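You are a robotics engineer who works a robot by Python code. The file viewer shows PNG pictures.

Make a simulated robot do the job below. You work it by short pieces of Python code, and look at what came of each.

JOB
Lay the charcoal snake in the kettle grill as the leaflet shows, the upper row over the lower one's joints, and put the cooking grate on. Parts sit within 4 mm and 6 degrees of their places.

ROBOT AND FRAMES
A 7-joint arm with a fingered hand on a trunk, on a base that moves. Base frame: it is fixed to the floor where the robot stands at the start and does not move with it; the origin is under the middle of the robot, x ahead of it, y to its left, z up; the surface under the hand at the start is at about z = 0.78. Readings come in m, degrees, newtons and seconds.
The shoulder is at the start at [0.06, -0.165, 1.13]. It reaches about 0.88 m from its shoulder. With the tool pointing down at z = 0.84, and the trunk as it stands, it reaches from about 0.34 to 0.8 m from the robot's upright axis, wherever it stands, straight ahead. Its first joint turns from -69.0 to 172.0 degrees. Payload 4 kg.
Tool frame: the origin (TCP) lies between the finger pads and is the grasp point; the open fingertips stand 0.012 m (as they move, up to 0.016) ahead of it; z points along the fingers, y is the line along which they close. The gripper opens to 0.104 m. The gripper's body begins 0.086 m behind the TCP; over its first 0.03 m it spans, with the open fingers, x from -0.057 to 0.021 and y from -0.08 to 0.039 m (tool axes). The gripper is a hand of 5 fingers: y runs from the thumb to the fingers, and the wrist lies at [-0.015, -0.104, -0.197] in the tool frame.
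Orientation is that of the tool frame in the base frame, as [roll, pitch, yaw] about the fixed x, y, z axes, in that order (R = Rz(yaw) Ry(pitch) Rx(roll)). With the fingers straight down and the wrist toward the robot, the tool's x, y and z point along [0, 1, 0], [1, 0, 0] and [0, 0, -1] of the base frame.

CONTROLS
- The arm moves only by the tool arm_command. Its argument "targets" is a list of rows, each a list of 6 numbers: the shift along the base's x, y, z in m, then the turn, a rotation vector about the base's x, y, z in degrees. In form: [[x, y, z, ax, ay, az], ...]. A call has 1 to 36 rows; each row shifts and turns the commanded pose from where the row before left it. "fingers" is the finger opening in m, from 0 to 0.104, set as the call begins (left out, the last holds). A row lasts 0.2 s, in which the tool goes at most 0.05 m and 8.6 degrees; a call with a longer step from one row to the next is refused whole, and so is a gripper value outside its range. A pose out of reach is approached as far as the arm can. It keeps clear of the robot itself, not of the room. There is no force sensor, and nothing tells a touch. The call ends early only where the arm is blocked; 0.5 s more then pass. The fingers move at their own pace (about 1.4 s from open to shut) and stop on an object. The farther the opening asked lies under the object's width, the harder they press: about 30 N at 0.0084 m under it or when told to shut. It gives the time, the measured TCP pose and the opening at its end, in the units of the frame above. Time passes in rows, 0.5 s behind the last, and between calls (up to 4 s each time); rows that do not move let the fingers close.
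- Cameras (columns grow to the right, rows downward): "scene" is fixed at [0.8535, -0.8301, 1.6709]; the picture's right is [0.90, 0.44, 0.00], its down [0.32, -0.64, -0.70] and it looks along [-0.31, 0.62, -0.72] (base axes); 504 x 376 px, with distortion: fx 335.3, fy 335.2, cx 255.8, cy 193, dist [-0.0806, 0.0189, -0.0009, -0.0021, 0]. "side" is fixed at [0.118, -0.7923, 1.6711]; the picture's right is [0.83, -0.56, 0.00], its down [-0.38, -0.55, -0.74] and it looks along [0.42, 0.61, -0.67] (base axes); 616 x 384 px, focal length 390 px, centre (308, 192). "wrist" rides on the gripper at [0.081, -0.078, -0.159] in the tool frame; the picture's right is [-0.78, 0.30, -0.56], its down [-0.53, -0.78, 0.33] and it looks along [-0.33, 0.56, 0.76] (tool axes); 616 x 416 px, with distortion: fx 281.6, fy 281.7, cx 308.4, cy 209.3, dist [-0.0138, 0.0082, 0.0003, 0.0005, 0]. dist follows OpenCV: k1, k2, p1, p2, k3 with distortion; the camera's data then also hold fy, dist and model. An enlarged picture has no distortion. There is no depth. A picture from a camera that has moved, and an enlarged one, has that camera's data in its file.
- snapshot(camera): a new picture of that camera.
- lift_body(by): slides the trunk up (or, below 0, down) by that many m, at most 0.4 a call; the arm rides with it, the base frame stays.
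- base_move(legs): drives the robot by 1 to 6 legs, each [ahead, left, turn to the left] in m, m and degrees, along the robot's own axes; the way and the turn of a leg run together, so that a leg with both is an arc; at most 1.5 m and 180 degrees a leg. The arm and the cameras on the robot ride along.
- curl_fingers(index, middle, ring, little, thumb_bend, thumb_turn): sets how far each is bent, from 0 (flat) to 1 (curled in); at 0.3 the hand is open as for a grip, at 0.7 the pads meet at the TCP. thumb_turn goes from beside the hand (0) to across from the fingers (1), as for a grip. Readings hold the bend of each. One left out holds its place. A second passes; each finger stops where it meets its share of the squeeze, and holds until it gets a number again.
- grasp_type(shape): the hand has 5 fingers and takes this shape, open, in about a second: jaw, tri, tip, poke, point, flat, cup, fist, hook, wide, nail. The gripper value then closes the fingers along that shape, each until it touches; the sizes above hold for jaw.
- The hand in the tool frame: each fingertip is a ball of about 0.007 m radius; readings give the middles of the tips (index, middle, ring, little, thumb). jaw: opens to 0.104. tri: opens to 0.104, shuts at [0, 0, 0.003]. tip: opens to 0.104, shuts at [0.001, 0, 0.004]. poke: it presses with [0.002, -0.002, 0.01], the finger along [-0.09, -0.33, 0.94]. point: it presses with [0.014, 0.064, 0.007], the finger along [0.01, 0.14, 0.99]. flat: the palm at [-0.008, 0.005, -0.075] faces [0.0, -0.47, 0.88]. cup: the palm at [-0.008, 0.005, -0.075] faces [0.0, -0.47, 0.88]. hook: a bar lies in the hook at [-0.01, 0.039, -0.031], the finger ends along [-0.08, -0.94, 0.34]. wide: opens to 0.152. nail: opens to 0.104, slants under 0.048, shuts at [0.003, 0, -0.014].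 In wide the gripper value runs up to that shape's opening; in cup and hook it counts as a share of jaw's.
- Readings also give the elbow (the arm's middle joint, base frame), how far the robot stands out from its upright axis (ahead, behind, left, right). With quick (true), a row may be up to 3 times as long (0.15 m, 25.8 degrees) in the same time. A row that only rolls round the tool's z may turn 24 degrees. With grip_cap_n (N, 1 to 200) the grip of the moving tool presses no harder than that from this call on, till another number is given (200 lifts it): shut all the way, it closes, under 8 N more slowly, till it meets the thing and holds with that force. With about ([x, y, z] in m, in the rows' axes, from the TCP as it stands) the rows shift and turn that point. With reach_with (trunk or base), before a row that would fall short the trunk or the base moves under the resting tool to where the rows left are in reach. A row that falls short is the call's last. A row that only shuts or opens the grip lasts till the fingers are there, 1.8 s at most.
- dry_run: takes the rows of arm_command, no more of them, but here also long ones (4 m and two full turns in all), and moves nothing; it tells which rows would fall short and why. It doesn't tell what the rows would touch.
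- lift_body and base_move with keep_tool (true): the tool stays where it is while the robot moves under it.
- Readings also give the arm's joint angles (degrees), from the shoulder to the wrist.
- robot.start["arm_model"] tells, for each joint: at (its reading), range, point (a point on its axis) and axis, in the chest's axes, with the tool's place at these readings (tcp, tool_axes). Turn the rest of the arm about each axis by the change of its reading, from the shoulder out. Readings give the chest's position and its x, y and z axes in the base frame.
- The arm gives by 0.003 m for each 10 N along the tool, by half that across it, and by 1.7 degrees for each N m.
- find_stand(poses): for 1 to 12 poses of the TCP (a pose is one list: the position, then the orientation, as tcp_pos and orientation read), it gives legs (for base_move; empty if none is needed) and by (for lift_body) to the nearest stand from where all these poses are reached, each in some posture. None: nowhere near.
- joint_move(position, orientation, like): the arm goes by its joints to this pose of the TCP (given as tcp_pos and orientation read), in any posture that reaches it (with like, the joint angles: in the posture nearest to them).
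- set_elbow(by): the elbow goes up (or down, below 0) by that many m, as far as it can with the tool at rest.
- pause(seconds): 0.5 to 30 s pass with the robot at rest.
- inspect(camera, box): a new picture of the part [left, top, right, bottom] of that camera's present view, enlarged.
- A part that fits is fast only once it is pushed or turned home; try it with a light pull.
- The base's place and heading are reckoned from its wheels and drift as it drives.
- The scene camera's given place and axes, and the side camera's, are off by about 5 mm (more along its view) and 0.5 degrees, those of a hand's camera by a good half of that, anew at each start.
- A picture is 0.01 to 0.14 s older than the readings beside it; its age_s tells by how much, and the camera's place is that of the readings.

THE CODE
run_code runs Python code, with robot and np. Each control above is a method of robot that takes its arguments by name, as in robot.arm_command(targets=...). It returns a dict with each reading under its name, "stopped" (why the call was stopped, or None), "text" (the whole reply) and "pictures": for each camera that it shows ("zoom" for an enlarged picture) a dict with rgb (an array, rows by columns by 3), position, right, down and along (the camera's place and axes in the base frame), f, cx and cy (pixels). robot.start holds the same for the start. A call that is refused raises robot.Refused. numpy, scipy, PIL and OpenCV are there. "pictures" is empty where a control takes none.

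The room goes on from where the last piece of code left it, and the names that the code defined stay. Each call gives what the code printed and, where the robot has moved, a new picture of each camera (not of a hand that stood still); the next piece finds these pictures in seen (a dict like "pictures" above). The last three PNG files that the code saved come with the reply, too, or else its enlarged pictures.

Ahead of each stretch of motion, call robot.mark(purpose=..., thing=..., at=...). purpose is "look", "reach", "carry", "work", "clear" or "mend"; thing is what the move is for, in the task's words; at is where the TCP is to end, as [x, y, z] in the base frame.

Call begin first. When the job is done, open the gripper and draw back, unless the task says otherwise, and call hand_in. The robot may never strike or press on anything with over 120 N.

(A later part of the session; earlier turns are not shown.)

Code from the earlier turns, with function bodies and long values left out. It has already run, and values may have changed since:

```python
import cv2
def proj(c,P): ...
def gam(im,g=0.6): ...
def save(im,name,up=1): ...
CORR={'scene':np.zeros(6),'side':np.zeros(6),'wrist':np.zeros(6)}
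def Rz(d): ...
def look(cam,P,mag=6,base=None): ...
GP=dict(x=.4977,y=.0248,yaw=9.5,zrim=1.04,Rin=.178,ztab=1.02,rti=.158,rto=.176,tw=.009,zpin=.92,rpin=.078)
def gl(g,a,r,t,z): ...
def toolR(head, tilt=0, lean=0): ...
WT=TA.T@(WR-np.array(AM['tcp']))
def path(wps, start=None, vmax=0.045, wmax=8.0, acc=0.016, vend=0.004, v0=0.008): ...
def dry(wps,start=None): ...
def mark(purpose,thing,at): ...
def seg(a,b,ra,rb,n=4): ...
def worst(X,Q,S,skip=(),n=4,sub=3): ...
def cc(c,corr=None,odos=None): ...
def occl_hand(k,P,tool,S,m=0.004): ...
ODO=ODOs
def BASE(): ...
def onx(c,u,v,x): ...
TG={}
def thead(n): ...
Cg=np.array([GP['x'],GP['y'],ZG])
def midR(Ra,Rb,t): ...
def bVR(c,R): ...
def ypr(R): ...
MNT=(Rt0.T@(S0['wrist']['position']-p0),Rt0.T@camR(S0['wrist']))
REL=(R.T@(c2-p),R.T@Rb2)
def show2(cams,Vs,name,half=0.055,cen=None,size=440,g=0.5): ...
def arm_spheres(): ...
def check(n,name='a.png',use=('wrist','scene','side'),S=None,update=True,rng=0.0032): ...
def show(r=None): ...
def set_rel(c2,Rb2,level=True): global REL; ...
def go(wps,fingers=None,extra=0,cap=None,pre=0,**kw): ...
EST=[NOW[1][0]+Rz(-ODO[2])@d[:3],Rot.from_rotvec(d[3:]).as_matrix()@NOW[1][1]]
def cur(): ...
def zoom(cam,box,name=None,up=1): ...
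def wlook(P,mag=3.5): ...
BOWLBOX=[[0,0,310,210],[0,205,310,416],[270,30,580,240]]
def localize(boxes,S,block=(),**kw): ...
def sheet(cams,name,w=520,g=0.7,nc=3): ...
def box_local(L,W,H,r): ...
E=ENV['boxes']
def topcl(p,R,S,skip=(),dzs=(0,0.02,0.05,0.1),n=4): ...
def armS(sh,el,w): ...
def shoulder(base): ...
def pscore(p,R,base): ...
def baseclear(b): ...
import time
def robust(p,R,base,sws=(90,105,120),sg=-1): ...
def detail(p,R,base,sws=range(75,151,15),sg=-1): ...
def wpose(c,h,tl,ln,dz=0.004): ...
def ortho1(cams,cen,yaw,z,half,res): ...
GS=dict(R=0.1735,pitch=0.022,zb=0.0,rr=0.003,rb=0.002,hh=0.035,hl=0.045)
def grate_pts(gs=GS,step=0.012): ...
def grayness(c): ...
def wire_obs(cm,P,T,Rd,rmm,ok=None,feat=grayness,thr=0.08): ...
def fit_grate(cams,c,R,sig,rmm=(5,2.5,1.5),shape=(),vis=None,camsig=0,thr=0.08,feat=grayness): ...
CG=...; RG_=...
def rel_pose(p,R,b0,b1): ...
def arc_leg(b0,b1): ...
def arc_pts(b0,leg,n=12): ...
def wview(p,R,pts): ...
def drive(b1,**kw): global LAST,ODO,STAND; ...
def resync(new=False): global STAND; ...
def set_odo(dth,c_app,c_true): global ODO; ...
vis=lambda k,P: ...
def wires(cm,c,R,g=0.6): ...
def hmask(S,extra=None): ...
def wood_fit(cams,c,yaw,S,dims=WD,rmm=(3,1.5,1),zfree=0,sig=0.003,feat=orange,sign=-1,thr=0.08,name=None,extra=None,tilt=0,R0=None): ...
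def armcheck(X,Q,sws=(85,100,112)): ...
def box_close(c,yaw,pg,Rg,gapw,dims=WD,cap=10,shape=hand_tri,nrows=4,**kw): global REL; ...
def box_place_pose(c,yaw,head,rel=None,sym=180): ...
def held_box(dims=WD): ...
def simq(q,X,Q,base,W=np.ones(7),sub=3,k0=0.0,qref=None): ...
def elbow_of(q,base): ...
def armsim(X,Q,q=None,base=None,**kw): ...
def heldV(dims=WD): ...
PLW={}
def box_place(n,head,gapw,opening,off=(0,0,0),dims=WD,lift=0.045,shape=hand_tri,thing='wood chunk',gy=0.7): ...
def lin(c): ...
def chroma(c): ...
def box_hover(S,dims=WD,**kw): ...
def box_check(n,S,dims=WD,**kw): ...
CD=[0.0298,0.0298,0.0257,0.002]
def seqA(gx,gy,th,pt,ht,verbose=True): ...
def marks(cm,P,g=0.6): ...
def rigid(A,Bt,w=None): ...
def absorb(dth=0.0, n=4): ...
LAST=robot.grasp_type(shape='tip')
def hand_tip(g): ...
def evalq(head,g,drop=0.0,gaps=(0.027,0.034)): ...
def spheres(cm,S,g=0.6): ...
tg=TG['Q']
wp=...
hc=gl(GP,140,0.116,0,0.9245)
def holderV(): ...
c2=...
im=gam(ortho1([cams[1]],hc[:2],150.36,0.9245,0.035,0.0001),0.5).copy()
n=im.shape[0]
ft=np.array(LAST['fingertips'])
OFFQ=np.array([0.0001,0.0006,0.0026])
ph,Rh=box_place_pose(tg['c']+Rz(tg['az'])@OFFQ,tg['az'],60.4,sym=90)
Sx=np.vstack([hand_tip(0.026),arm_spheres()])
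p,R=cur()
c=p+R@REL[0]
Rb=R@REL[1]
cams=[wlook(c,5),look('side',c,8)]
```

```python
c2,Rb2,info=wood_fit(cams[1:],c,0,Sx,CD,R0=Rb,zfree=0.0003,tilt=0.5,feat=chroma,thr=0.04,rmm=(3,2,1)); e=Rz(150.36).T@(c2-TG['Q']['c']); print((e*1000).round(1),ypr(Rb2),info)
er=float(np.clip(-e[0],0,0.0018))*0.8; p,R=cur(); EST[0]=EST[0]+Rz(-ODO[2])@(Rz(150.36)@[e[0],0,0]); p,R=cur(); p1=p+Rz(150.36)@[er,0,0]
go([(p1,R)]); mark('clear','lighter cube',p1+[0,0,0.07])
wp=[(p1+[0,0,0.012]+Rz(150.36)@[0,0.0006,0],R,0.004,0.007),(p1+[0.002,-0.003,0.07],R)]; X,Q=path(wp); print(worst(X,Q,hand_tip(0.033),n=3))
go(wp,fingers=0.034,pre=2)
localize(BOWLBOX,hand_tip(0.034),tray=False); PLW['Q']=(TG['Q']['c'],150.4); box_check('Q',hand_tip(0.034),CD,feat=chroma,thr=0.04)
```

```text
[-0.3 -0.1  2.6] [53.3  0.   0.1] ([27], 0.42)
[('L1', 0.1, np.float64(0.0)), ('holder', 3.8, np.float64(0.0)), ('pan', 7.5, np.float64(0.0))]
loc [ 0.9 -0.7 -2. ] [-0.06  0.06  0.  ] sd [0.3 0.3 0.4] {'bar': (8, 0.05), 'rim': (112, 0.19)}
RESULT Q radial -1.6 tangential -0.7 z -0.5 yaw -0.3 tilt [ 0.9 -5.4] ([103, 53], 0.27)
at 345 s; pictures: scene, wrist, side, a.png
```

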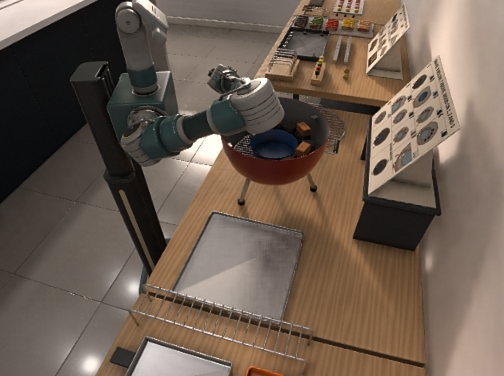

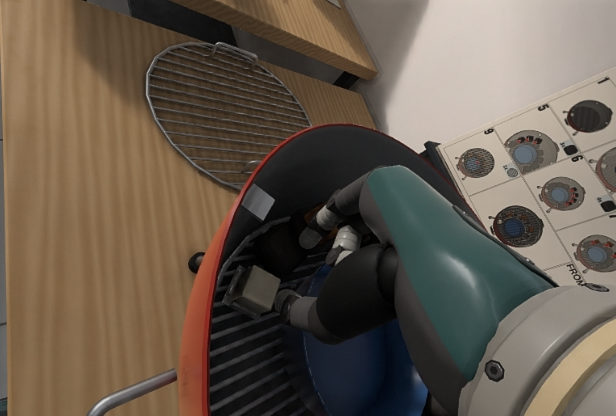

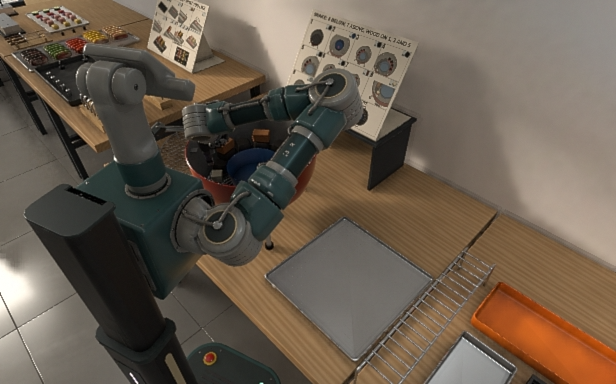

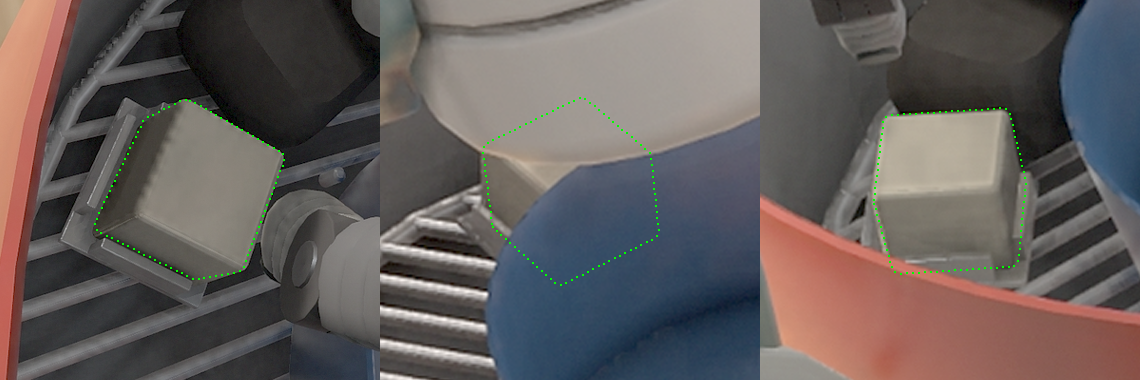

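```python
cq=PLW['Q'][0].copy(); cq[2]=TG['Q']['c'][2]; cams=[wlook(cq,6),look('side',cq,10)]
Ltop=box_local(*CD); Ltop=Ltop[Ltop[:,2]>CD[2]/2-0.0007]
show2(cams,[box_local(*CD)@Rz(150.2).T+cq,Ltop@Rz(150.2).T+cq],'a.png',0.03,cq,700,0.55)
check('L1','b.png',S=hand_tip(0.034),update=False)
```

```text
RESULT L1 radial 0.0 tangential -0.3 z -0.2 yaw -0.9 (0.69, 0.5, [94, 66, 33, 36])
at 345 s; pictures: a.png, b.png
```

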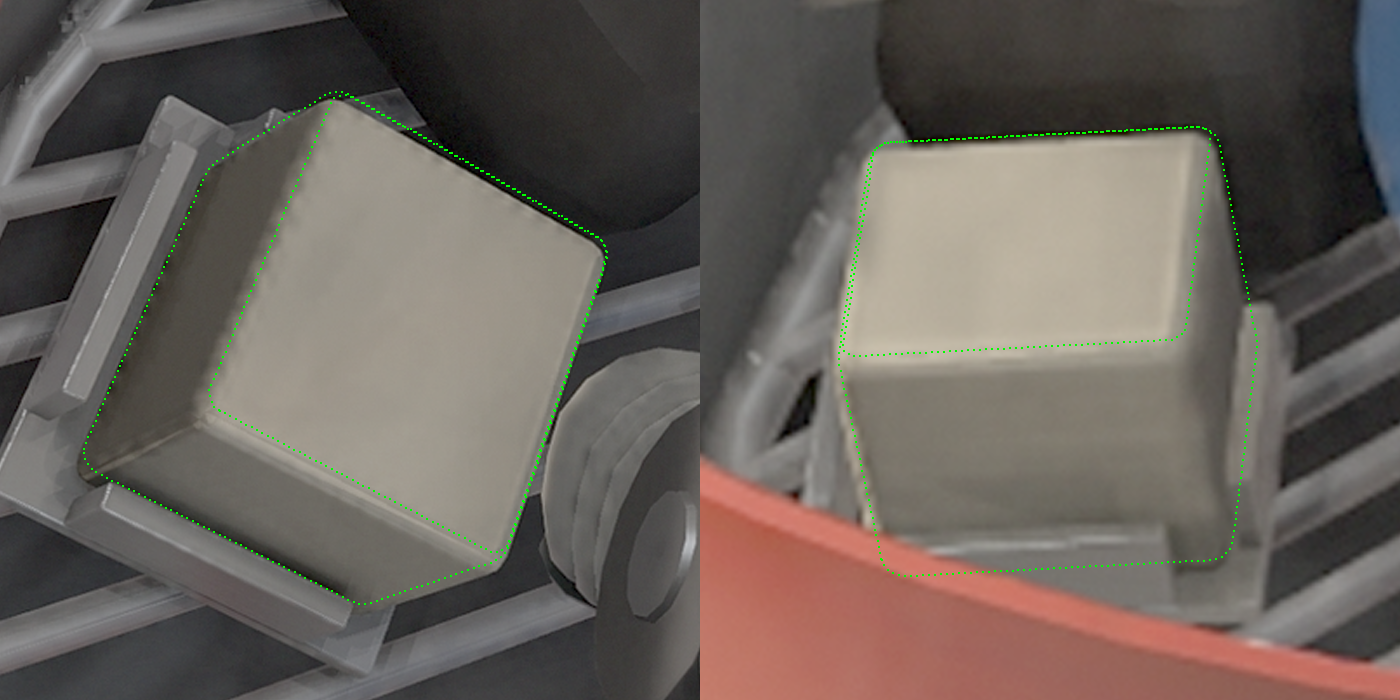

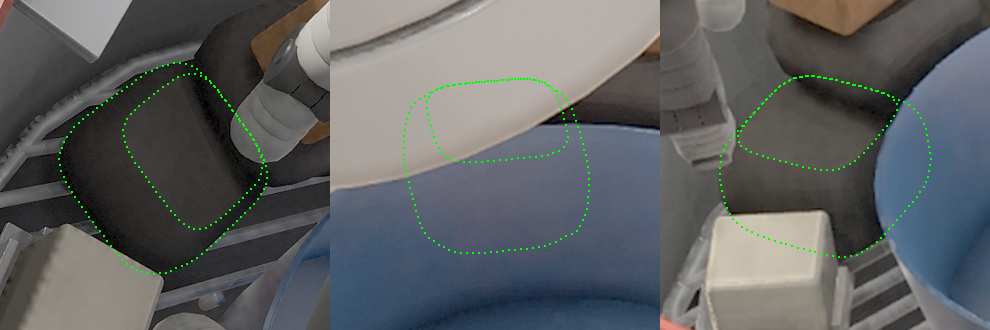

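```python
E['Q']=(cq,150.3,np.array(CD[:3])/2)
res=[]
for head in (99.6,-80.4):
  Rg=toolR(head); p1=np.array([CG[0],CG[1],0.775]); p2=np.array([CG[0],CG[1]-0.03,1.05]); p3=np.array([GP['x'],GP['y'],1.06]); p4=np.array([GP['x'],GP['y'],1.013])
  for dz in (0.0,0.08):
    for gx in (-0.53,-0.49,-0.45,-0.41,-0.37):
      for gy in (0.1,0.18,0.26,0.34,0.42,0.5):
        for th in (-10,10,30,50):
            b=np.r_[gl(GP,0,gx,gy,0)[:2],th,dz]; d=baseclear(b)
            if min(d)<0.03: continue
            s=[pscore(p1,Rg,b)]
            if s[0]<8: continue
            s+=[pscore(p,Rg,b) for p in (p2,p3,p4)]; res.append((round(min(s)),head,gx,gy,th,dz,np.round(s).tolist()))
res.sort(key=lambda x:-x[0])
for head in (99.6,-80.4):
    for r in [r for r in res if r[1]==head][:8]:
        b=np.r_[gl(GP,0,r[2],r[3],0)[:2],r[4],r[5]]; print(r,'|',detail(p1,toolR(head),b,range(70,151,15)),'|',detail(p4,toolR(head),b,range(70,151,15)))
```

```text
(15, 99.6, -0.49, 0.5, 10, 0.08, [18.0, 38.0, 15.0, 19.0]) | 70:m50(j6),c-4 85:m56(j5),c-13 100:m41(j5),c1 115:m22(j5),c20 130:m1(j5),c42 | 70:m5(j6),c86 85:m11(j6),c111 100:m16(j6),c136 115:m14(j3),c136
(15, 99.6, -0.49, 0.5, 30, 0.08, [17.0, 36.0, 15.0, 18.0]) | 70:m50(j6),c-15 85:m60(j4),c-30 100:m47(j5),c-8 115:m29(j5),c17 130:m5(j5),c38 | 70:m3(j6),c79 85:m9(j6),c109 100:m15(j6),c136 115:m17(j5),c136
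(13, 99.6, -0.53, 0.42, 50, 0.08, [13.0, 39.0, 19.0, 21.0]) | 100:m49(j5),c-16 115:m30(j5),c10 130:m4(j5),c33 | 70:m6(j6),c80 85:m13(j6),c115 100:m20(j6),c136 115:m17(j5),c136 130:m4(j5),c136
(10, 99.6, -0.53, 0.42, 30, 0.08, [10.0, 40.0, 19.0, 22.0]) | 70:m54(j6),c-42 85:m59(j5),c-42 100:m44(j5),c-16 115:m25(j5),c10 130:m1(j5),c31 | 85:m17(j6),c116 100:m24(j6),c136
(10, 99.6, -0.49, 0.42, 30, 0.08, [10.0, 40.0, 21.0, 24.0]) | 70:m55(j6),c-68 85:m59(j4),c-46 100:m51(j5),c-18 115:m28(j3),c4 130:m4(j5),c28 | 70:m10(j6),c77 85:m18(j6),c116 100:m26(j6),c136 115:m16(j5),c136
(10, 99.6, -0.49, 0.42, 50, 0.08, [10.0, 36.0, 19.0, 21.0]) | 115:m37(j5),c4 | 70:m6(j6),c75 85:m14(j6),c115 100:m21(j2),c136 115:m17(j5),c136 130:m5(j5),c136
(9, 99.6, -0.53, 0.42, 10, 0.08, [9.0, 40.0, 19.0, 23.0]) | 70:m42(j2),c-12 85:m43(j2),c-14 100:m36(j5),c0 115:m18(j5),c15 | 70:m12(j6),c91 85:m18(j6),c118 100:m24(j6),c136 115:m15(j5),c136
(9, 99.6, -0.49, 0.42, 10, 0.08, [9.0, 40.0, 22.0, 25.0]) | 70:m48(j2),c-48 85:m50(j2),c-42 100:m42(j3),c-17 115:m24(j5),c7 130:m0(j5),c29 | 70:m13(j6),c83 85:m20(j6),c117 100:m27(j6),c136 115:m5(j3),c136
(14, -80.4, -0.53, 0.42, 10, 0.08, [16.0, 14.0, 17.0, 19.0]) | 70:m11(j6),c71 85:m14(j6),c71 100:m15(j2),c71 115:m13(j2),c71 130:m10(j2),c71 | 85:m3(j6),c113 100:m12(j6),c136 115:m11(j3),c136
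(14, -80.4, -0.53, 0.5, 10, 0.08, [24.0, 14.0, 14.0, 16.0]) | 70:m8(j6),c71 85:m13(j6),c71 100:m19(j6),c71 115:m25(j7),c71 130:m12(j3),c71 | 70:m3(j6),c82 85:m10(j6),c118 100:m19(j6),c136 115:m7(j3),c136
(12, -80.4, -0.49, 0.5, 10, 0.08, [17.0, 14.0, 12.0, 15.0]) | 70:m4(j6),c53 85:m10(j6),c47 100:m17(j6),c65 115:m16(j7),c71 130:m11(j3),c71 | 70:m0(j6),c74 85:m8(j6),c116 100:m18(j6),c136
(11, -80.4, -0.53, 0.42, 10, 0.0, [16.0, 11.0, 13.0, 15.0]) | 70:m0(j6),c63 85:m5(j6),c54 100:m11(j6),c59 115:m18(j6),c71 130:m15(j2),c71 145:m2(j3),c71 | 100:m8(j6),c126 115:m8(j3),c136
(10, -80.4, -0.49, 0.42, 10, 0.08, [17.0, 15.0, 10.0, 13.0]) | 70:m4(j6),c43 85:m10(j6),c42 100:m16(j6),c59 115:m16(j7),c71 130:m11(j3),c71 | 85:m1(j6),c110 100:m11(j6),c136 115:m4(j3),c136
(9, -80.4, -0.53, 0.5, 10, 0.0, [19.0, 13.0, 9.0, 12.0]) | 85:m5(j6),c58 100:m12(j6),c64 115:m20(j6),c71 130:m14(j3),c71 145:m1(j3),c71 | 85:m5(j6),c94 100:m14(j6),c129 115:m2(j3),c136
(9, -80.4, -0.53, 0.5, 30, 0.0, [15.0, 9.0, 21.0, 23.0]) | 85:m1(j6),c16 100:m10(j6),c27 115:m14(j7),c66 130:m9(j3),c71 | 85:m6(j6),c94 100:m16(j6),c132
(9, -80.4, -0.53, 0.5, 30, 0.08, [15.0, 9.0, 25.0, 28.0]) | 70:m2(j6),c49 85:m9(j6),c41 100:m17(j6),c60 115:m14(j7),c71 130:m11(j3),c71 | 70:m3(j6),c79 85:m11(j6),c118 100:m20(j6),c136
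at 345 s; pictures: none, as the robot has not moved
```

```python
res=[]; t0=time.time()
for head in (99.6,-80.4):
  Rg=toolR(head)
  for dz in (0.08,0.14,0.20,0.26):
    for gx in (-0.59,-0.55,-0.51,-0.47,-0.43,-0.39):
      for gy in (0.2,0.27,0.34,0.41,0.48,0.55):
        for th in (-10,10,30,45):
            b=np.r_[gl(GP,0,gx,gy,0)[:2],th,dz]; d=baseclear(b)
            if min(d)<0.03: continue
            s=[robust(p1,Rg,b,(95,110))]
            if s[0]<10: continue
            s+=[robust(p,Rg,b,(95,105)) for p in (p2,p3,p4)]; res.append((round(min(s)),head,gx,gy,th,dz,np.round(s).tolist()))
res.sort(key=lambda x:-x[0]); print(time.time()-t0)
for head in (99.6,-80.4):
    for r in [r for r in res if r[1]==head][:8]:
        b=np.r_[gl(GP,0,r[2],r[3],0)[:2],r[4],r[5]]; print(r,'|',detail(p1,toolR(head),b,range(70,131,15)),'|',detail(p4,toolR(head),b,range(70,131,15)))
```

```text
8.767333745956421
(18, 99.6, -0.51, 0.48, 10, 0.2, [18.0, 33.0, 20.0, 22.0]) | 70:m33(j4),c56 85:m33(j4),c55 100:m29(j5),c58 115:m12(j5),c63 | 70:m14(j6),c136 85:m19(j6),c136 100:m23(j6),c136 115:m19(j5),c136 130:m5(j5),c136
(17, 99.6, -0.59, 0.41, 30, 0.14, [17.0, 30.0, 17.0, 23.0]) | 70:m38(j4),c33 85:m38(j4),c31 100:m31(j5),c35 115:m14(j5),c44 | 70:m14(j6),c118 85:m19(j6),c136 100:m24(j6),c136 115:m12(j3),c136
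(17, 99.6, -0.55, 0.41, 10, 0.14, [17.0, 30.0, 23.0, 26.0]) | 70:m27(j4),c43 85:m27(j4),c41 100:m27(j4),c44 115:m11(j5),c50 | 70:m16(j6),c117 85:m22(j6),c136 100:m27(j6),c136 115:m16(j5),c136 130:m2(j5),c136
(17, 99.6, -0.55, 0.48, 30, 0.2, [20.0, 33.0, 17.0, 19.0]) | 70:m40(j4),c54 85:m40(j4),c52 100:m32(j5),c56 115:m14(j5),c61 | 70:m12(j6),c136 85:m16(j6),c136 100:m19(j6),c136 115:m20(j5),c136 130:m6(j5),c136
(17, 99.6, -0.51, 0.41, 10, 0.2, [17.0, 35.0, 27.0, 29.0]) | 70:m30(j4),c38 85:m30(j4),c39 100:m28(j5),c44 115:m10(j5),c51 | 70:m20(j6),c131 85:m27(j6),c136 100:m33(j5),c136 115:m19(j5),c136 130:m4(j3),c136
(16, 99.6, -0.51, 0.41, 45, 0.26, [19.0, 45.0, 28.0, 16.0]) | 70:m50(j4),c30 85:m50(j4),c33 100:m35(j5),c39 115:m14(j5),c48 | 70:m19(j6),c136 85:m17(j3),c136 100:m15(j3),c136 115:m17(j3),c136 130:m10(j5),c136
(15, 99.6, -0.59, 0.27, 45, 0.2, [15.0, 37.0, 29.0, 16.0]) | 70:m24(j4),c26 85:m24(j4),c28 100:m24(j4),c33 115:m8(j5),c40 | 70:m6(j3),c127 85:m8(j3),c136 100:m21(j3),c136 115:m21(j5),c136
(15, 99.6, -0.59, 0.34, 45, 0.2, [18.0, 34.0, 28.0, 15.0]) | 70:m34(j4),c30 85:m34(j4),c31 100:m29(j5),c37 115:m11(j5),c45 | 70:m9(j3),c130 85:m10(j3),c136 100:m19(j3),c136 115:m20(j5),c136 130:m5(j5),c136
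(8, -80.4, -0.55, 0.55, 45, 0.26, [25.0, 8.0, 27.0, 15.0]) | 70:m30(j6),c71 85:m31(j7),c71 100:m27(j7),c71 115:m24(j7),c71 130:m22(j7),c71 | 70:m16(j3),c134 85:m14(j3),c136 100:m15(j3),c136 115:m21(j3),c136 130:m37(j3),c136
(6, -80.4, -0.59, 0.55, 30, 0.2, [27.0, 6.0, 9.0, 33.0]) | 70:m27(j4),c71 85:m27(j4),c71 100:m27(j4),c71 115:m27(j4),c71 130:m19(j3),c71 | 100:m35(j6),c136 115:m6(j3),c136
(6, -80.4, -0.59, 0.55, 45, 0.2, [29.0, 6.0, 32.0, 24.0]) | 70:m25(j6),c71 85:m28(j6),c71 100:m31(j7),c71 115:m28(j7),c71 130:m26(j3),c71 | 70:m17(j3),c127 85:m19(j3),c136 100:m27(j3),c136 115:m43(j2),c136 130:m43(j2),c136
(6, -80.4, -0.55, 0.48, 45, 0.26, [24.0, 6.0, 26.0, 13.0]) | 70:m30(j6),c71 85:m28(j7),c71 100:m25(j7),c71 115:m22(j7),c71 130:m21(j7),c71 | 70:m11(j3),c134 85:m10(j3),c136 100:m14(j3),c136 115:m25(j3),c136 130:m43(j2),c136
(5, -80.4, -0.59, 0.55, 45, 0.26, [22.0, 11.0, 20.0, 5.0]) | 70:m21(j4),c71 85:m21(j4),c71 100:m21(j4),c71 115:m21(j4),c71 130:m21(j4),c71 | 70:m7(j3),c135 85:m5(j3),c136 100:m5(j3),c136 115:m12(j3),c136 130:m40(j3),c136
(5, -80.4, -0.55, 0.41, 45, 0.26, [21.0, 5.0, 21.0, 7.0]) | 70:m20(j4),c71 85:m20(j4),c71 100:m20(j4),c71 115:m20(j4),c71 130:m20(j4),c71 | 70:m4(j3),c136 85:m4(j3),c136 100:m9(j3),c136 115:m29(j3),c136 130:m34(j7),c136
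(5, -80.4, -0.51, 0.48, 45, 0.26, [14.0, 5.0, 26.0, 18.0]) | 70:m24(j6),c71 85:m21(j7),c71 100:m16(j7),c71 115:m12(j7),c71 130:m10(j7),c71 | 70:m14(j2),c133 85:m16(j3),c136 100:m18(j3),c136 115:m27(j3),c136 130:m38(j2),c136
(4, -80.4, -0.55, 0.55, 45, 0.2, [21.0, 4.0, 31.0, 30.0]) | 70:m20(j6),c71 85:m24(j6),c71 100:m23(j7),c71 115:m19(j7),c71 130:m16(j7),c71 | 70:m23(j6),c125 85:m27(j3),c136 100:m32(j3),c136 115:m36(j2),c136 130:m37(j2),c136
at 345 s; pictures: none, as the robot has not moved
```

```python
bA=np.array(BASE()); qA=LAST['joint angles']; pA,RA=cur(); print(bA,qA,pA)
def grate_spheres():
    P,T,Rd,K=grate_pts(GS,0.03); m=(K!=1); return np.c_[P[m],Rd[m]]
GSP=grate_spheres()
def seqG(gx,gy,th,dz):
    b1=bA+[0,0,0,dz]; b2=np.r_[gl(GP,0,gx,gy,0)[:2],th,b1[3]]; leg=arc_leg(b1,b2); s=rel_pose(pA,RA,bA,b2); Rg=toolR(99.6); Rp=toolR(100.36)
    print((gx,gy,th,dz),'leg',np.round(leg,3),'base',(np.min([baseclear(b) for b in arc_pts(b1,leg,20)],0)*1000).round(),'hand',s[0].round(3),wview(*s,dict(g=CG,gl=CG+[0,0.17,0],gn=CG-[0.17,0,0])))
    pg=np.r_[CG[:2],0.773]; pp=np.r_[Cg[:2],pg[2]+1.022-0.7833]; q=qA
    for nm,wp in (('reach',[(pg+[-0.01,0.015,0.13],midR(s[1],Rg,0.95),0.08),(pg+[0,0,0.04],Rg,0.02),(pg,Rg)]),('carry',[(pg+[0,0,0.02],Rg,0.01),(pg+[0.003,-0.018,0.06],Rg,0.02),(pg+[0.003,-0.02,0.31],Rg,0.04),(pp+[0,0,0.06],Rp,0.03),(pp,Rp)]),('up',[(pp+[0,0,0.06],Rp,0.03),(pp+[-0.12,0.08,0.16],Rp)])):
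        X,Q=path(wp,start=s); print('   ',nm,len(X),armsim(X,Q,q,b2)); qs=simq(q,X,Q,b2); q=qs[-1]; s=(wp[-1][0],wp[-1][1])
        if nm=='carry':
            m=min(np.min(np.linalg.norm(A_[:,None,:3]-(GSP[:,:3]@Rz(10).T+X[j]+[0,0,0.01])[None],axis=2)-A_[:,3:4]) for j in range(len(X)) for A_ in [armS(shoulder(b2),elbow_of(qs[j],b2),X[j]+Q.as_matrix()[j]@WT)]); print('    grate-arm',round(m*1000))
    return b2
for a in ((-0.51,0.45,10,0.2),(-0.51,0.45,20,0.2),(-0.52,0.44,30,0.2),(-0.53,0.44,20,0.17),(-0.53,0.46,30,0.2)): seqG(*a)
```

```text
[ 0.1358 -0.2021 29.7229 -0.0009] [117.2, 16.7, -98.2, 131.5, 64.9, -70.7, 93.8] [0.3921 0.0903 1.0082]
(-0.51, 0.45, 10, 0.2) leg [ -0.01    0.631 -19.723] base [ 67. 205.] hand [0.253 0.574 1.208] {'g': [293, 327], 'gl': [262, 259], 'gn': [226, 374]}
    reach 16 arm clear 49 at 13, margin 12 (j3), sw 95..126 end 95, q [58.0, 13.0, -97.0, 32.0, 131.0, -50.0, -95.0]
    carry 21 arm clear 43 at 2, margin 27 (j6), sw 95..106 end 106, q [81.0, 61.0, -101.0, 48.0, 136.0, -85.0, -112.0]
    grate-arm 104
    up 9 arm clear 135 at 0, margin 27 (j6), sw 87..106 end 87, q [102.0, 85.0, -96.0, 98.0, 128.0, -87.0, -77.0]
(-0.51, 0.45, 20, 0.2) leg [ 0.044  0.627 -9.723] base [ 80. 199.] hand [0.215 0.63  1.208] {'g': [313, 370], 'gl': [291, 294], 'gn': [244, 410]}
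    reach 17 arm clear 39 at 16, margin 2 (j3), sw 104..132 end 104, q [59.0, 29.0, -101.0, 47.0, 136.0, -42.0, -93.0]
    carry 21 arm clear 39 at 0, margin 23 (j5), sw 100..112 end 112, q [86.0, 76.0, -112.0, 54.0, 141.0, -82.0, -114.0]
    grate-arm 104
    up 9 arm clear 135 at 0, margin 23 (j5), sw 81..112 end 81, q [107.0, 100.0, -98.0, 101.0, 125.0, -91.0, -76.0]
(-0.52, 0.44, 30, 0.2) leg [0.086 0.614 0.277] base [ 95. 192.] hand [0.16  0.667 1.208] {'g': [331, 413], 'gl': [316, 329], 'gn': [260, 444]}
    reach 18 arm clear 40 at 17, margin -4 (j3), sw 107..134 end 113, q [59.0, 40.0, -105.0, 53.0, 145.0, -37.0, -96.0]
    carry 21 arm clear 40 at 0, margin 18 (j5), sw 97..115 end 114, q [99.0, 88.0, -126.0, 57.0, 142.0, -81.0, -115.0]
    grate-arm 104
    up 9 arm clear 135 at 0, margin 18 (j6), sw 74..114 end 74, q [112.0, 113.0, -97.0, 102.0, 121.0, -97.0, -73.0]
(-0.53, 0.44, 20, 0.17) leg [ 0.023  0.622 -9.723] base [101. 177.] hand [0.197 0.616 1.178] {'g': [325, 360], 'gl': [302, 284], 'gn': [258, 398]}
    reach 16 arm clear 30 at 15, margin 12 (j4), sw 102..119 end 102, q [61.0, 28.0, -99.0, 47.0, 133.0, -45.0, -89.0]
    carry 21 arm clear 30 at 0, margin 24 (j6), sw 96..106 end 106, q [87.0, 74.0, -106.0, 53.0, 137.0, -86.0, -110.0]
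    grate-arm 104
    up 9 arm clear 135 at 0, margin 21 (j6), sw 79..106 end 79, q [107.0, 95.0, -94.0, 98.0, 126.0, -93.0, -72.0]
(-0.53, 0.46, 30, 0.2) leg [0.083 0.636 0.277] base [ 98. 193.] hand [0.146 0.685 1.208] {'g': [337, 420], 'gl': [322, 336], 'gn': [268, 453]}
    reach 18 arm clear 46 at 17, margin 1 (j3), sw 107..127 end 110, q [56.0, 41.0, -100.0, 49.0, 143.0, -41.0, -97.0]
    carry 21 arm clear 43 at 2, margin 19 (j5), sw 98..117 end 117, q [86.0, 84.0, -116.0, 47.0, 145.0, -85.0, -119.0]
    grate-arm 104
    up 9 arm clear 135 at 0, margin 19 (j5), sw 78..117 end 78, q [104.0, 111.0, -92.0, 97.0, 124.0, -96.0, -78.0]
at 345 s; pictures: none, as the robot has not moved
```

```python
b2=seqG(-0.505,0.45,10,0.19); print(topcl(pA,RA,hand_tip(0.034),dzs=(0,0.01,0.02,0.03,0.05,0.1)))
mark('clear','lighter cube',pA+[0,0,0.19]); LAST=robot.lift_body(by=0.19); show(); resync(); print(BASE(),cur()[0])
mark('reach','cooking grate',[CG[0],CG[1],0.775]); drive(b2)
LAST=robot.grasp_type(shape='nail'); print(LAST['text'])
```

```text
(-0.505, 0.45, 10, 0.19) leg [ -0.005   0.63  -19.723] base [ 62. 196.] hand [0.258 0.575 1.198] {'g': [294, 328], 'gl': [263, 258], 'gn': [226, 376]}
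    reach 16 arm clear 40 at 14, margin 12 (j4), sw 96..125 end 96, q [59.0, 16.0, -99.0, 39.0, 129.0, -48.0, -92.0]
    carry 21 arm clear 39 at 2, margin 26 (j6), sw 96..105 end 105, q [83.0, 63.0, -102.0, 51.0, 135.0, -85.0, -110.0]
    grate-arm 104
    up 9 arm clear 135 at 0, margin 26 (j6), sw 85..105 end 85, q [103.0, 85.0, -96.0, 98.0, 128.0, -88.0, -76.0]
[('W1', 25), ('tab', 31), ('bowl', 41), ('U1', 44)]
(np.float64(0.13757741771757212), np.float64(-0.20067679056134557), np.float64(29.722903454935533), 0.1856000000000002) [0.3918 0.089  1.1972]
leg [-0.0076, 0.6295, -19.7229] now [-0.0763  0.369   9.6628  0.1864] [-0.0817, 0.3648, 10.1] t 351.0
clock: 351.9
tcp_pos: [0.261, 0.5572, 1.1974]
orientation: [174.3, 0.2, 130.9]
finger_gap: 0.1035
shape: nail
bend: [0.3, 0.93, 0.95, 0.96, 0.3, 0.98]
fingertips: [[-0.0002, 0.0579, 0.0024], [-0.0089, -0.0043, -0.0468], [-0.0262, -0.0075, -0.0566], [-0.0366, -0.0083, -0.0618], [0.0004, -0.0591, 0.0015]]
joint angles: [118.1, 16.8, -98.2, 131.5, 65.8, -70.2, 93.7]
elbow: [0.3118, 0.1915, 1.4722]
trunk travel left (down, up): [-0.811, 0.099]
robot x, y, heading: [-0.0808, 0.3671, 10.2]
stands out: [0.432, 0.24, 0.24, 0.315]
chest position: [-0.079, 0.3653, 1.3175]
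chest axes: [[0.9843, 0.1763, -0.0022], [-0.1763, 0.9843, 0.0013], [0.0024, -0.0009, 1.0]]
at 352 s; pictures: scene, wrist, side
```

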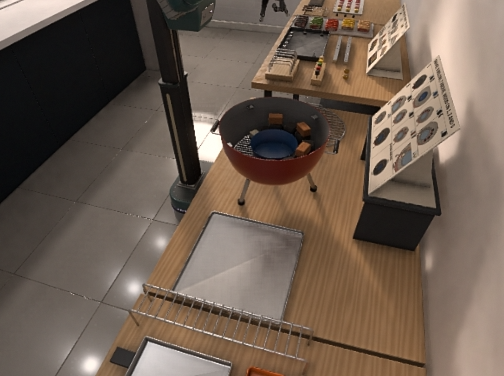

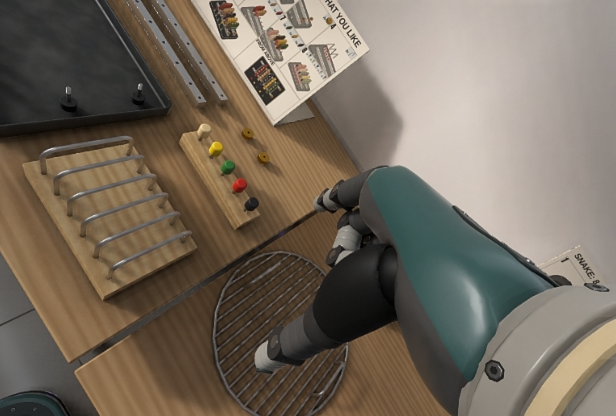

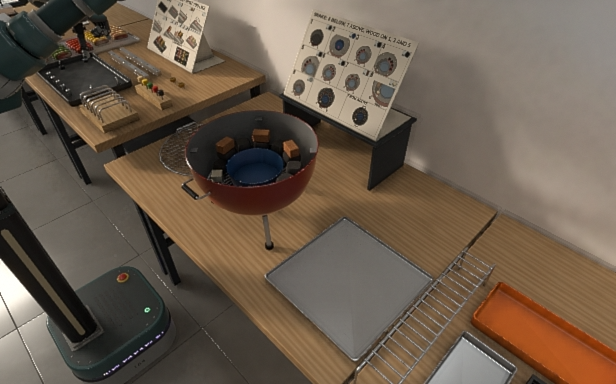

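```python
resync(); gz=[zoom('wrist',[190,240,345,345]),zoom('wrist',[205,311,360,416])]; Sg=hand_tip(0.104); vis=lambda k,P:~occl_hand(k,P,cur(),Sg,0.003)
def grate_coarse(cams,c,R,vis,rng=0.024,step=0.0015,yaws=(-1,0,1)):
    P,T,Rd,K=grate_pts(GS,0.03); best=None; w=np.where(K==0,3,1.)
    for dy in yaws:
        W_=P@(Rz(dy)@R).T+c; oks=[vis(cc(cm),W_) for cm in cams]
        for dx in np.arange(-rng,rng,step):
            for dyy in np.arange(-rng,rng,step):
                s=0;n=0
                for cm,ok in zip(cams,oks):
                    uv=proj(cc(cm),W_[ok]+[dx,dyy,0]); g=grayness(cm); m=(uv[:,0]>1)&(uv[:,0]<g.shape[1]-1)&(uv[:,1]>1)&(uv[:,1]<g.shape[0]-1); s+=(g[uv[m,1].astype(int),uv[m,0].astype(int)]*w[ok][m]).sum(); n+=w[ok][m].sum()
                if best is None or s/n>best[0]: best=(s/n,dx,dyy,dy)
    print('coarse',best); return c+[best[1],best[2],0],Rz(best[3])@R
ca,Ra=grate_coarse(gz,CG,RG_,vis); ca,Ra,_=fit_grate(gz,ca,Ra,(.02,.02,.0002,.02,.02,3),rmm=(4,2.5,1.5),vis=vis); print((ca-CG)*1000,ypr(Ra)-ypr(RG_))
set_odo(ypr(RG_)[0]-ypr(Ra)[0],ca,CG); save(np.hstack([wires(k,CG,RG_) for k in gz]),'b.png'); print(BASE())
far=np.array([[0,0,-0.1,0.01]])
for n in ('W1','W3','W5'): box_check(n,far,name=None,use=('scene','side'))
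for n in ('U2','U4','U6','L1'): check(n,None,use=('scene','side'),S=far,update=False)
cs=zoom('scene',[215,92,335,182]); cd=zoom('side',[178,104,328,198])
Vs=[bVR(TG[n]['c'],Rz(thead(n)))[-48:] for n in TG if n[0]=='U']
def ov(cm):
    im=cv2.resize(gam(cm['rgb'],0.5),None,fx=1.5,fy=1.5,interpolation=cv2.INTER_CUBIC); return im
save(np.hstack([ov(cs)[:564],ov(cd)[:564]]),'a.png')
```

```text
coarse (np.float64(-0.0877309093840904), np.float64(0.0075000000000000275), np.float64(-0.014999999999999993), -1)
grate [0.4973 0.438  0.7824] [ 9.2  0.  -0.1] {} n [130, 106] med mm 0.07 
[  7.9697 -14.4785  -0.9181] [-0.4  0.   0. ]
ODO [-0.0054  0.0076 -0.1088]
(np.float64(-0.08373486401739527), np.float64(0.37572051472793755), np.float64(10.04589911124228), 0.1875)
RESULT W1 radial -0.5 tangential 0.6 z -0.1 yaw 1.4 tilt [-0.1 -0.1] ([124, 150], 0.09)
RESULT W3 radial 1.3 tangential 0.8 z 0.2 yaw 0.0 tilt [0.1 0.5] ([123, 147], 0.13)
RESULT W5 radial -0.8 tangential -0.3 z -0.2 yaw 0.7 tilt [-0.2 -0.2] ([108, 133], 0.06)
RESULT U2 radial 1.2 tangential 0.0 z -0.3 yaw -1.1 (0.58, 0.36, [41, 31, 64, 48])
RESULT U4 radial 2.1 tangential -0.8 z -0.4 yaw 0.1 (0.47, 0.55, [38, 35, 47, 37])
RESULT U6 radial -0.4 tangential -1.1 z -0.0 yaw -0.8 (0.85, 0.39, [38, 37, 55])
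RESULT L1 radial 0.2 tangential -0.2 z -0.5 yaw -1.9 (0.65, 0.58, [27, 7, 54, 35])
at 352 s; pictures: b.png, a.png
```

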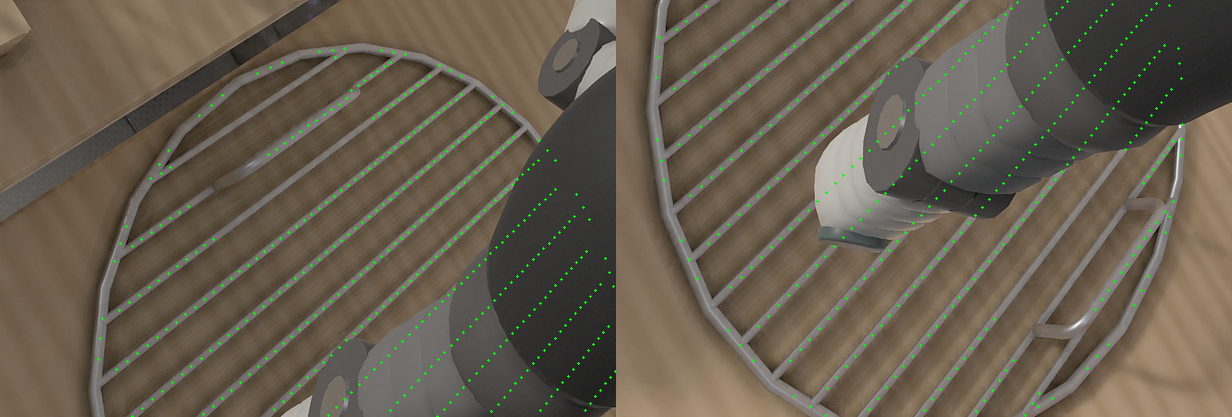

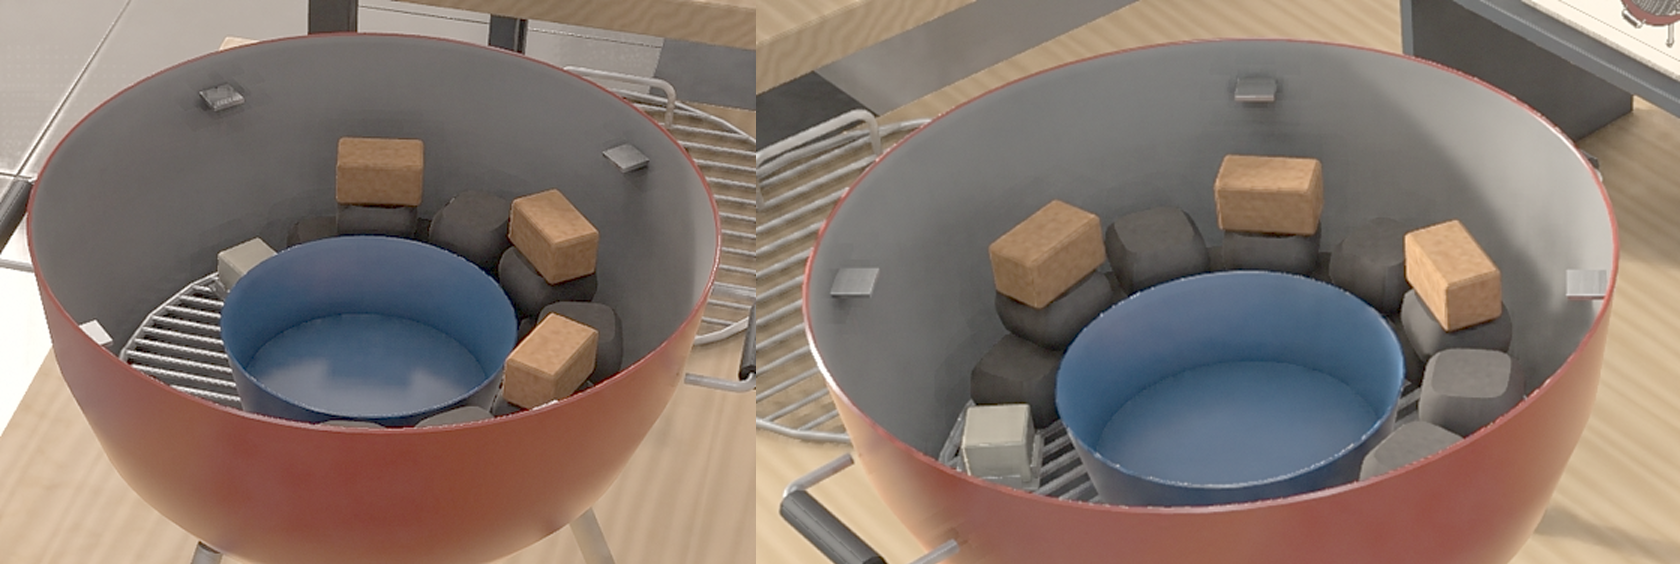

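```python
Rg=toolR(99.6); pre=np.r_[CG[:2],0.806]; p,R=cur()
wp=[(pre+[-0.012,0.015,0.11],midR(R,Rg,0.95),0.08),(pre+[0,0,0.025],Rg,0.01),(pre,Rg,0,0.015)]
X,Q=path(wp); w=worst(X,Q,hand_tip(0.03),('floor',),5,2); d=dry(wp+[(pre-[0,0,0.04],Rg)]).split('\n')[0]; s_=armsim(X,Q); print(len(X),[(a,b) for a,b,_ in w],d,s_)
if d.startswith('every') and min(x[1] for x in w)>5 and int(s_.split()[2])>25:
    mark('reach','cooking grate',np.r_[CG[:2],0.774]); go(wp,fingers=0.011); print(LAST['text'])
    p,R=cur(); fz=wlook(p+R@[0,0,-0.012],6); save(cv2.resize(gam(fz['rgb'],0.5),None,fx=2,fy=2,interpolation=cv2.INTER_CUBIC),'a.png')
```

```text
15 [('grate', 8.7), ('bowl', 79.8), ('gh-1', 80.7), ('gh1', 81.0), ('tab', 120.3)] every row is in reach arm clear 42 at 14, margin 12 (j4), sw 98..119 end 98, q [64.0, 20.0, -101.0, 49.0, 127.0, -46.0, -84.0]
t 356.0 q [61.6, 19.6, -95.6, 48.5, 121.3, -47.4, -82.0] elb [0.3053, 0.1715, 1.1615]
clock: 356.0
tcp_pos: [0.4931, 0.4489, 0.8053]
orientation: [-179.9, -0.1, -170.7]
finger_gap: 0.0116
shape: nail
bend: [0.73, 0.93, 0.95, 0.96, 0.5, 1.0]
fingertips: [[0.0031, 0.0131, -0.0138], [-0.0089, -0.0043, -0.0468], [-0.0248, -0.0064, -0.0545], [-0.0372, -0.0087, -0.0613], [0.0024, -0.0126, -0.0156]]
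joint angles: [61.6, 19.6, -95.6, 48.5, 121.3, -47.4, -82.0]
elbow: [0.3053, 0.1715, 1.1615]
joints allow a turn about the tool's z of: [30.0, -20.0]
trunk travel left (down, up): [-0.811, 0.099]
robot x, y, heading: [-0.0809, 0.3672, 10.2]
stands out: [0.643, 0.24, 0.24, 0.332]
chest position: [-0.0779, 0.3661, 1.3179]
chest axes: [[0.9843, 0.1763, -0.0032], [-0.1763, 0.9843, 0.0018], [0.0035, -0.0012, 1.0]]
at 356 s; pictures: scene, wrist, side, a.png
```

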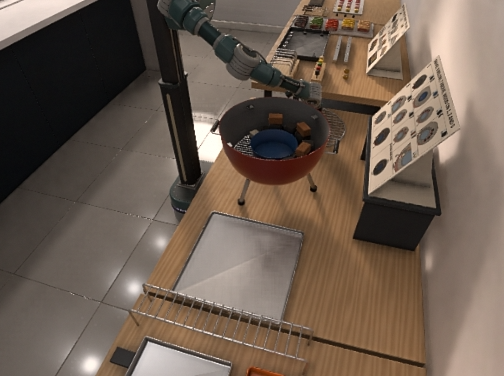

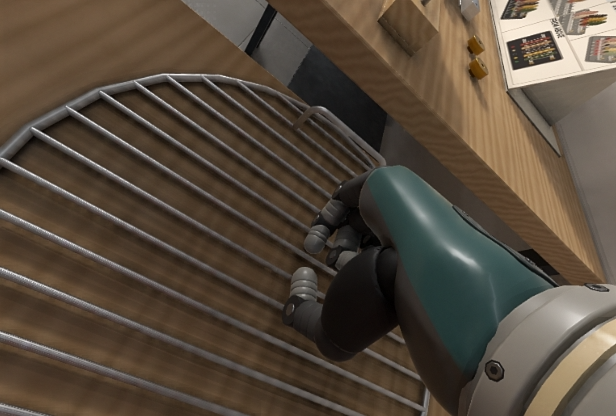

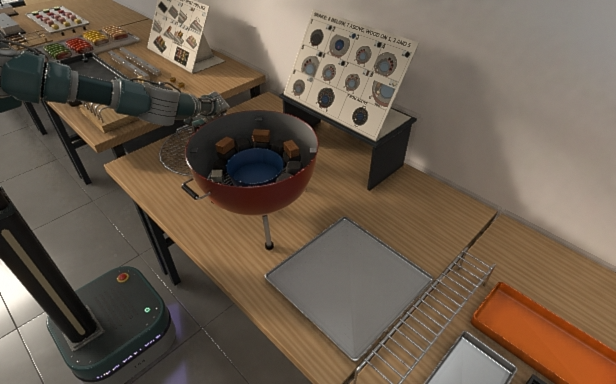

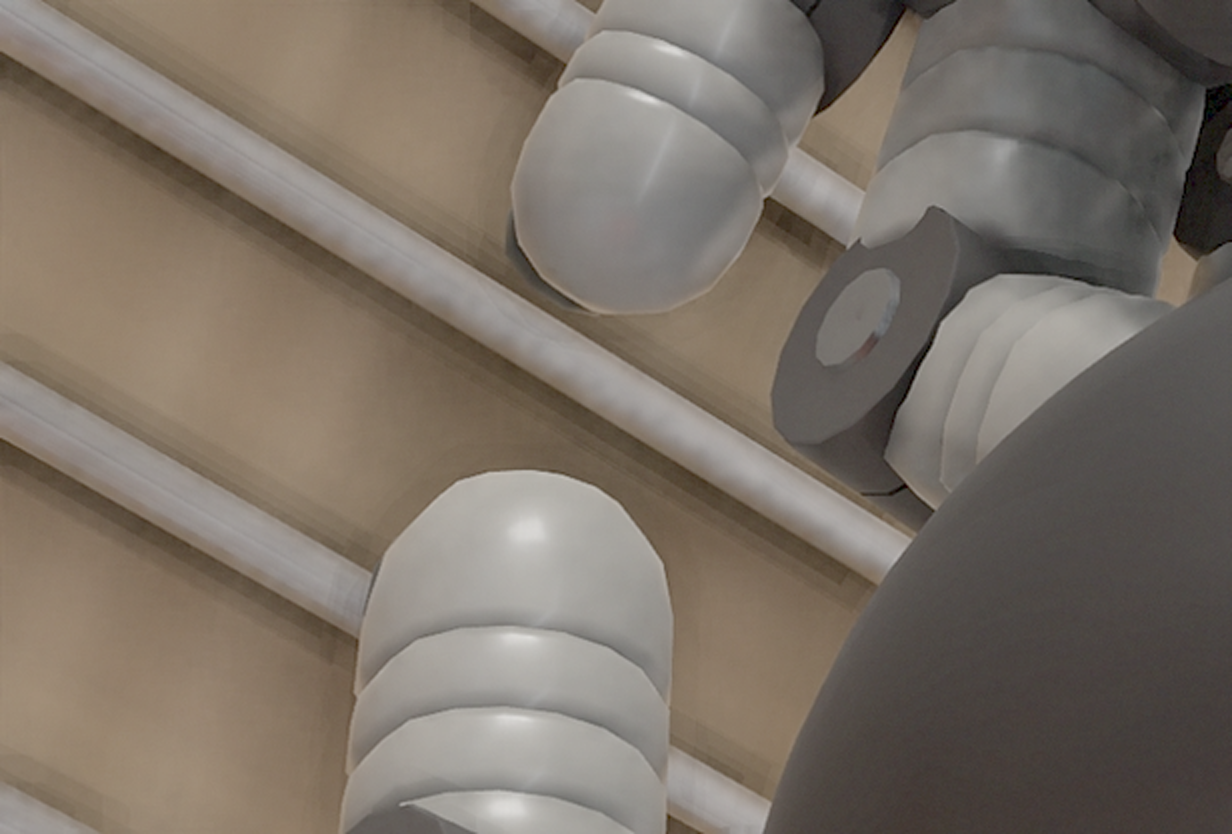

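```python
p,R=cur(); f1=zoom('wrist',[275,180,378,250]); f2=zoom('wrist',[255,260,358,330]); f3=look('side',p+[0,0,0.02],10); f4=look('scene',p+[0,0,0.03],10)
save(np.hstack([gam(f1['rgb'],0.45),gam(f2['rgb'],0.45)]),'a.png'); sheet([f3,f4],'b.png',700,0.6,2)
gz=[zoom('wrist',[0,60,310,270]),zoom('wrist',[0,205,310,416]),zoom('wrist',[200,60,400,195]),zoom('wrist',[280,315,430,416])]
def hand_nail(g):
    S=hand_tip(0.03); keep=S[:,2]<-0.03; y=g/2+0.007
    return np.vstack([seg((0.003,y,-0.014),(0.004,y+0.018,-0.026),0.007,0.009,4),seg((0.004,y+0.018,-0.026),(0.007,0.04,-0.04),0.009,0.0095),seg((0.0024,-y,-0.0156),(0.002,-y-0.022,-0.024),0.007,0.01,4),seg((0.002,-y-0.022,-0.024),(0.004,-0.04,-0.05),0.01,0.011),seg((-0.011,0.036,-0.033),(-0.010,0.008,-0.028),0.0095,0.008),S[keep]])
vis=lambda k,P:~occl_hand(k,P,cur(),hand_nail(0.011),0.004)
ca,Ra,_=fit_grate(gz,CG,RG_,(.005,.005,.003,.3,.3,1),rmm=(4,2.5,1.5),vis=vis); print((ca-CG)*1000,ypr(Ra)-ypr(RG_)); print('grate centre in tool',(R.T@(ca-p)*1000).round(1))
```

```text
grate [0.4883 0.4511 0.783 ] [ 9.5 -0.1  0.1] {} n [97, 58, 35, 21] med mm 0.08 
[-1.0828 -1.3679 -0.3119] [-0.1 -0.1  0.2]
grate centre in tool [ 0.9 -2.8 22.5]
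at 356 s; pictures: a.png, b.png
```

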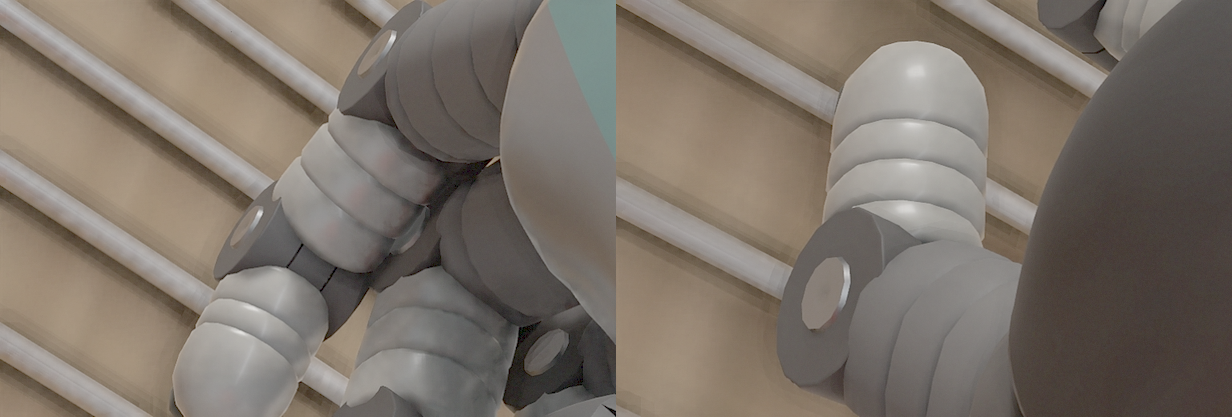

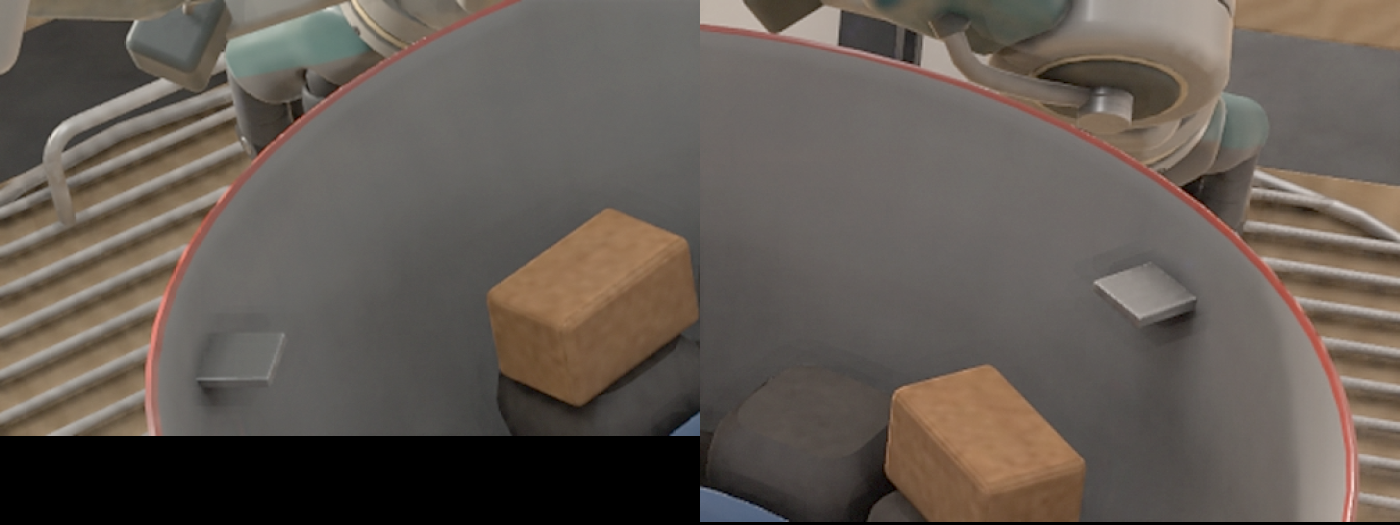

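```python
for nm,cm,u,v,xs in (('idx tip',f1,236,372,(0.003,)),('idx DIP',f1,246,227,(0.011,0.013,0.015)),('idx PIP',f1,375,52,(0.014,0.016,0.018)),('th tip',f2,294,118,(0.0024,)),('th IP',f2,210,293,(0.011,0.013,0.015))):
    print(nm,[(onx(cm,u,v,x)*1000).round(1).tolist() for x in xs])
print(robot.start['text'][:1500] if 'text' in robot.start else '')
```

```text
idx tip [[3.0, 14.9, -10.3]]
idx DIP [[11.0, 28.5, -16.3], [13.0, 25.5, -20.4], [15.0, 22.5, -24.5]]
idx PIP [[14.0, 42.2, -38.1], [16.0, 38.7, -41.7], [18.0, 35.2, -45.4]]
th tip [[2.4, -13.3, -12.3]]
th IP [[11.0, -36.9, -23.9], [13.0, -38.0, -27.8], [15.0, -39.1, -31.7]]
clock: 0.0
tcp_pos: [0.5189, -0.0593, 1.1417]
orientation: [-179.9, 0.0, 89.9]
finger_gap: 0.1037
shape: jaw
bend: [0.3, 0.3, 0.3, 0.3, 0.3, 0.97]
fingertips: [[0.0068, 0.0584, 0.0025], [-0.0105, 0.0593, 0.0043], [-0.0287, 0.059, 0.0], [-0.0434, 0.057, -0.019], [0.0002, -0.059, 0.0019]]
joint angles: [101.0, 35.4, -65.0, 108.2, -107.7, 104.7, -114.2]
elbow: [0.3407, -0.3474, 1.1953]
trunk travel left (down, up): [-0.625, 0.285]
robot x, y, heading: [0.0003, 0.0028, -0.1]
stands out: [0.595, 0.24, 0.24, 0.424]
chest position: [0.0027, -0.0027, 1.1299]
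chest axes: [[1.0, 0.0, -0.0027], [0.0, 1.0, 0.0021], [0.0027, -0.0021, 1.0]]
at 356 s; pictures: none, as the robot has not moved
```

```python
ft=np.array(LAST['fingertips']); S2=np.array([np.r_[ft[0],0.007],np.r_[ft[4],0.007]])
p,R=cur(); fz=wlook(p+R@[0.003,0,-0.014],6); im=spheres(fz,S2,0.5)
save(cv2.resize(im,None,fx=2,fy=2,interpolation=cv2.INTER_CUBIC),'a.png'); print(CORR['wrist'],MNT[0])
```

```text
[ 0.0015 -0.0028 -0.0027  0.0063  0.0014 -0.0019] [ 0.0814 -0.0784 -0.1593]
at 356 s; pictures: a.png
```

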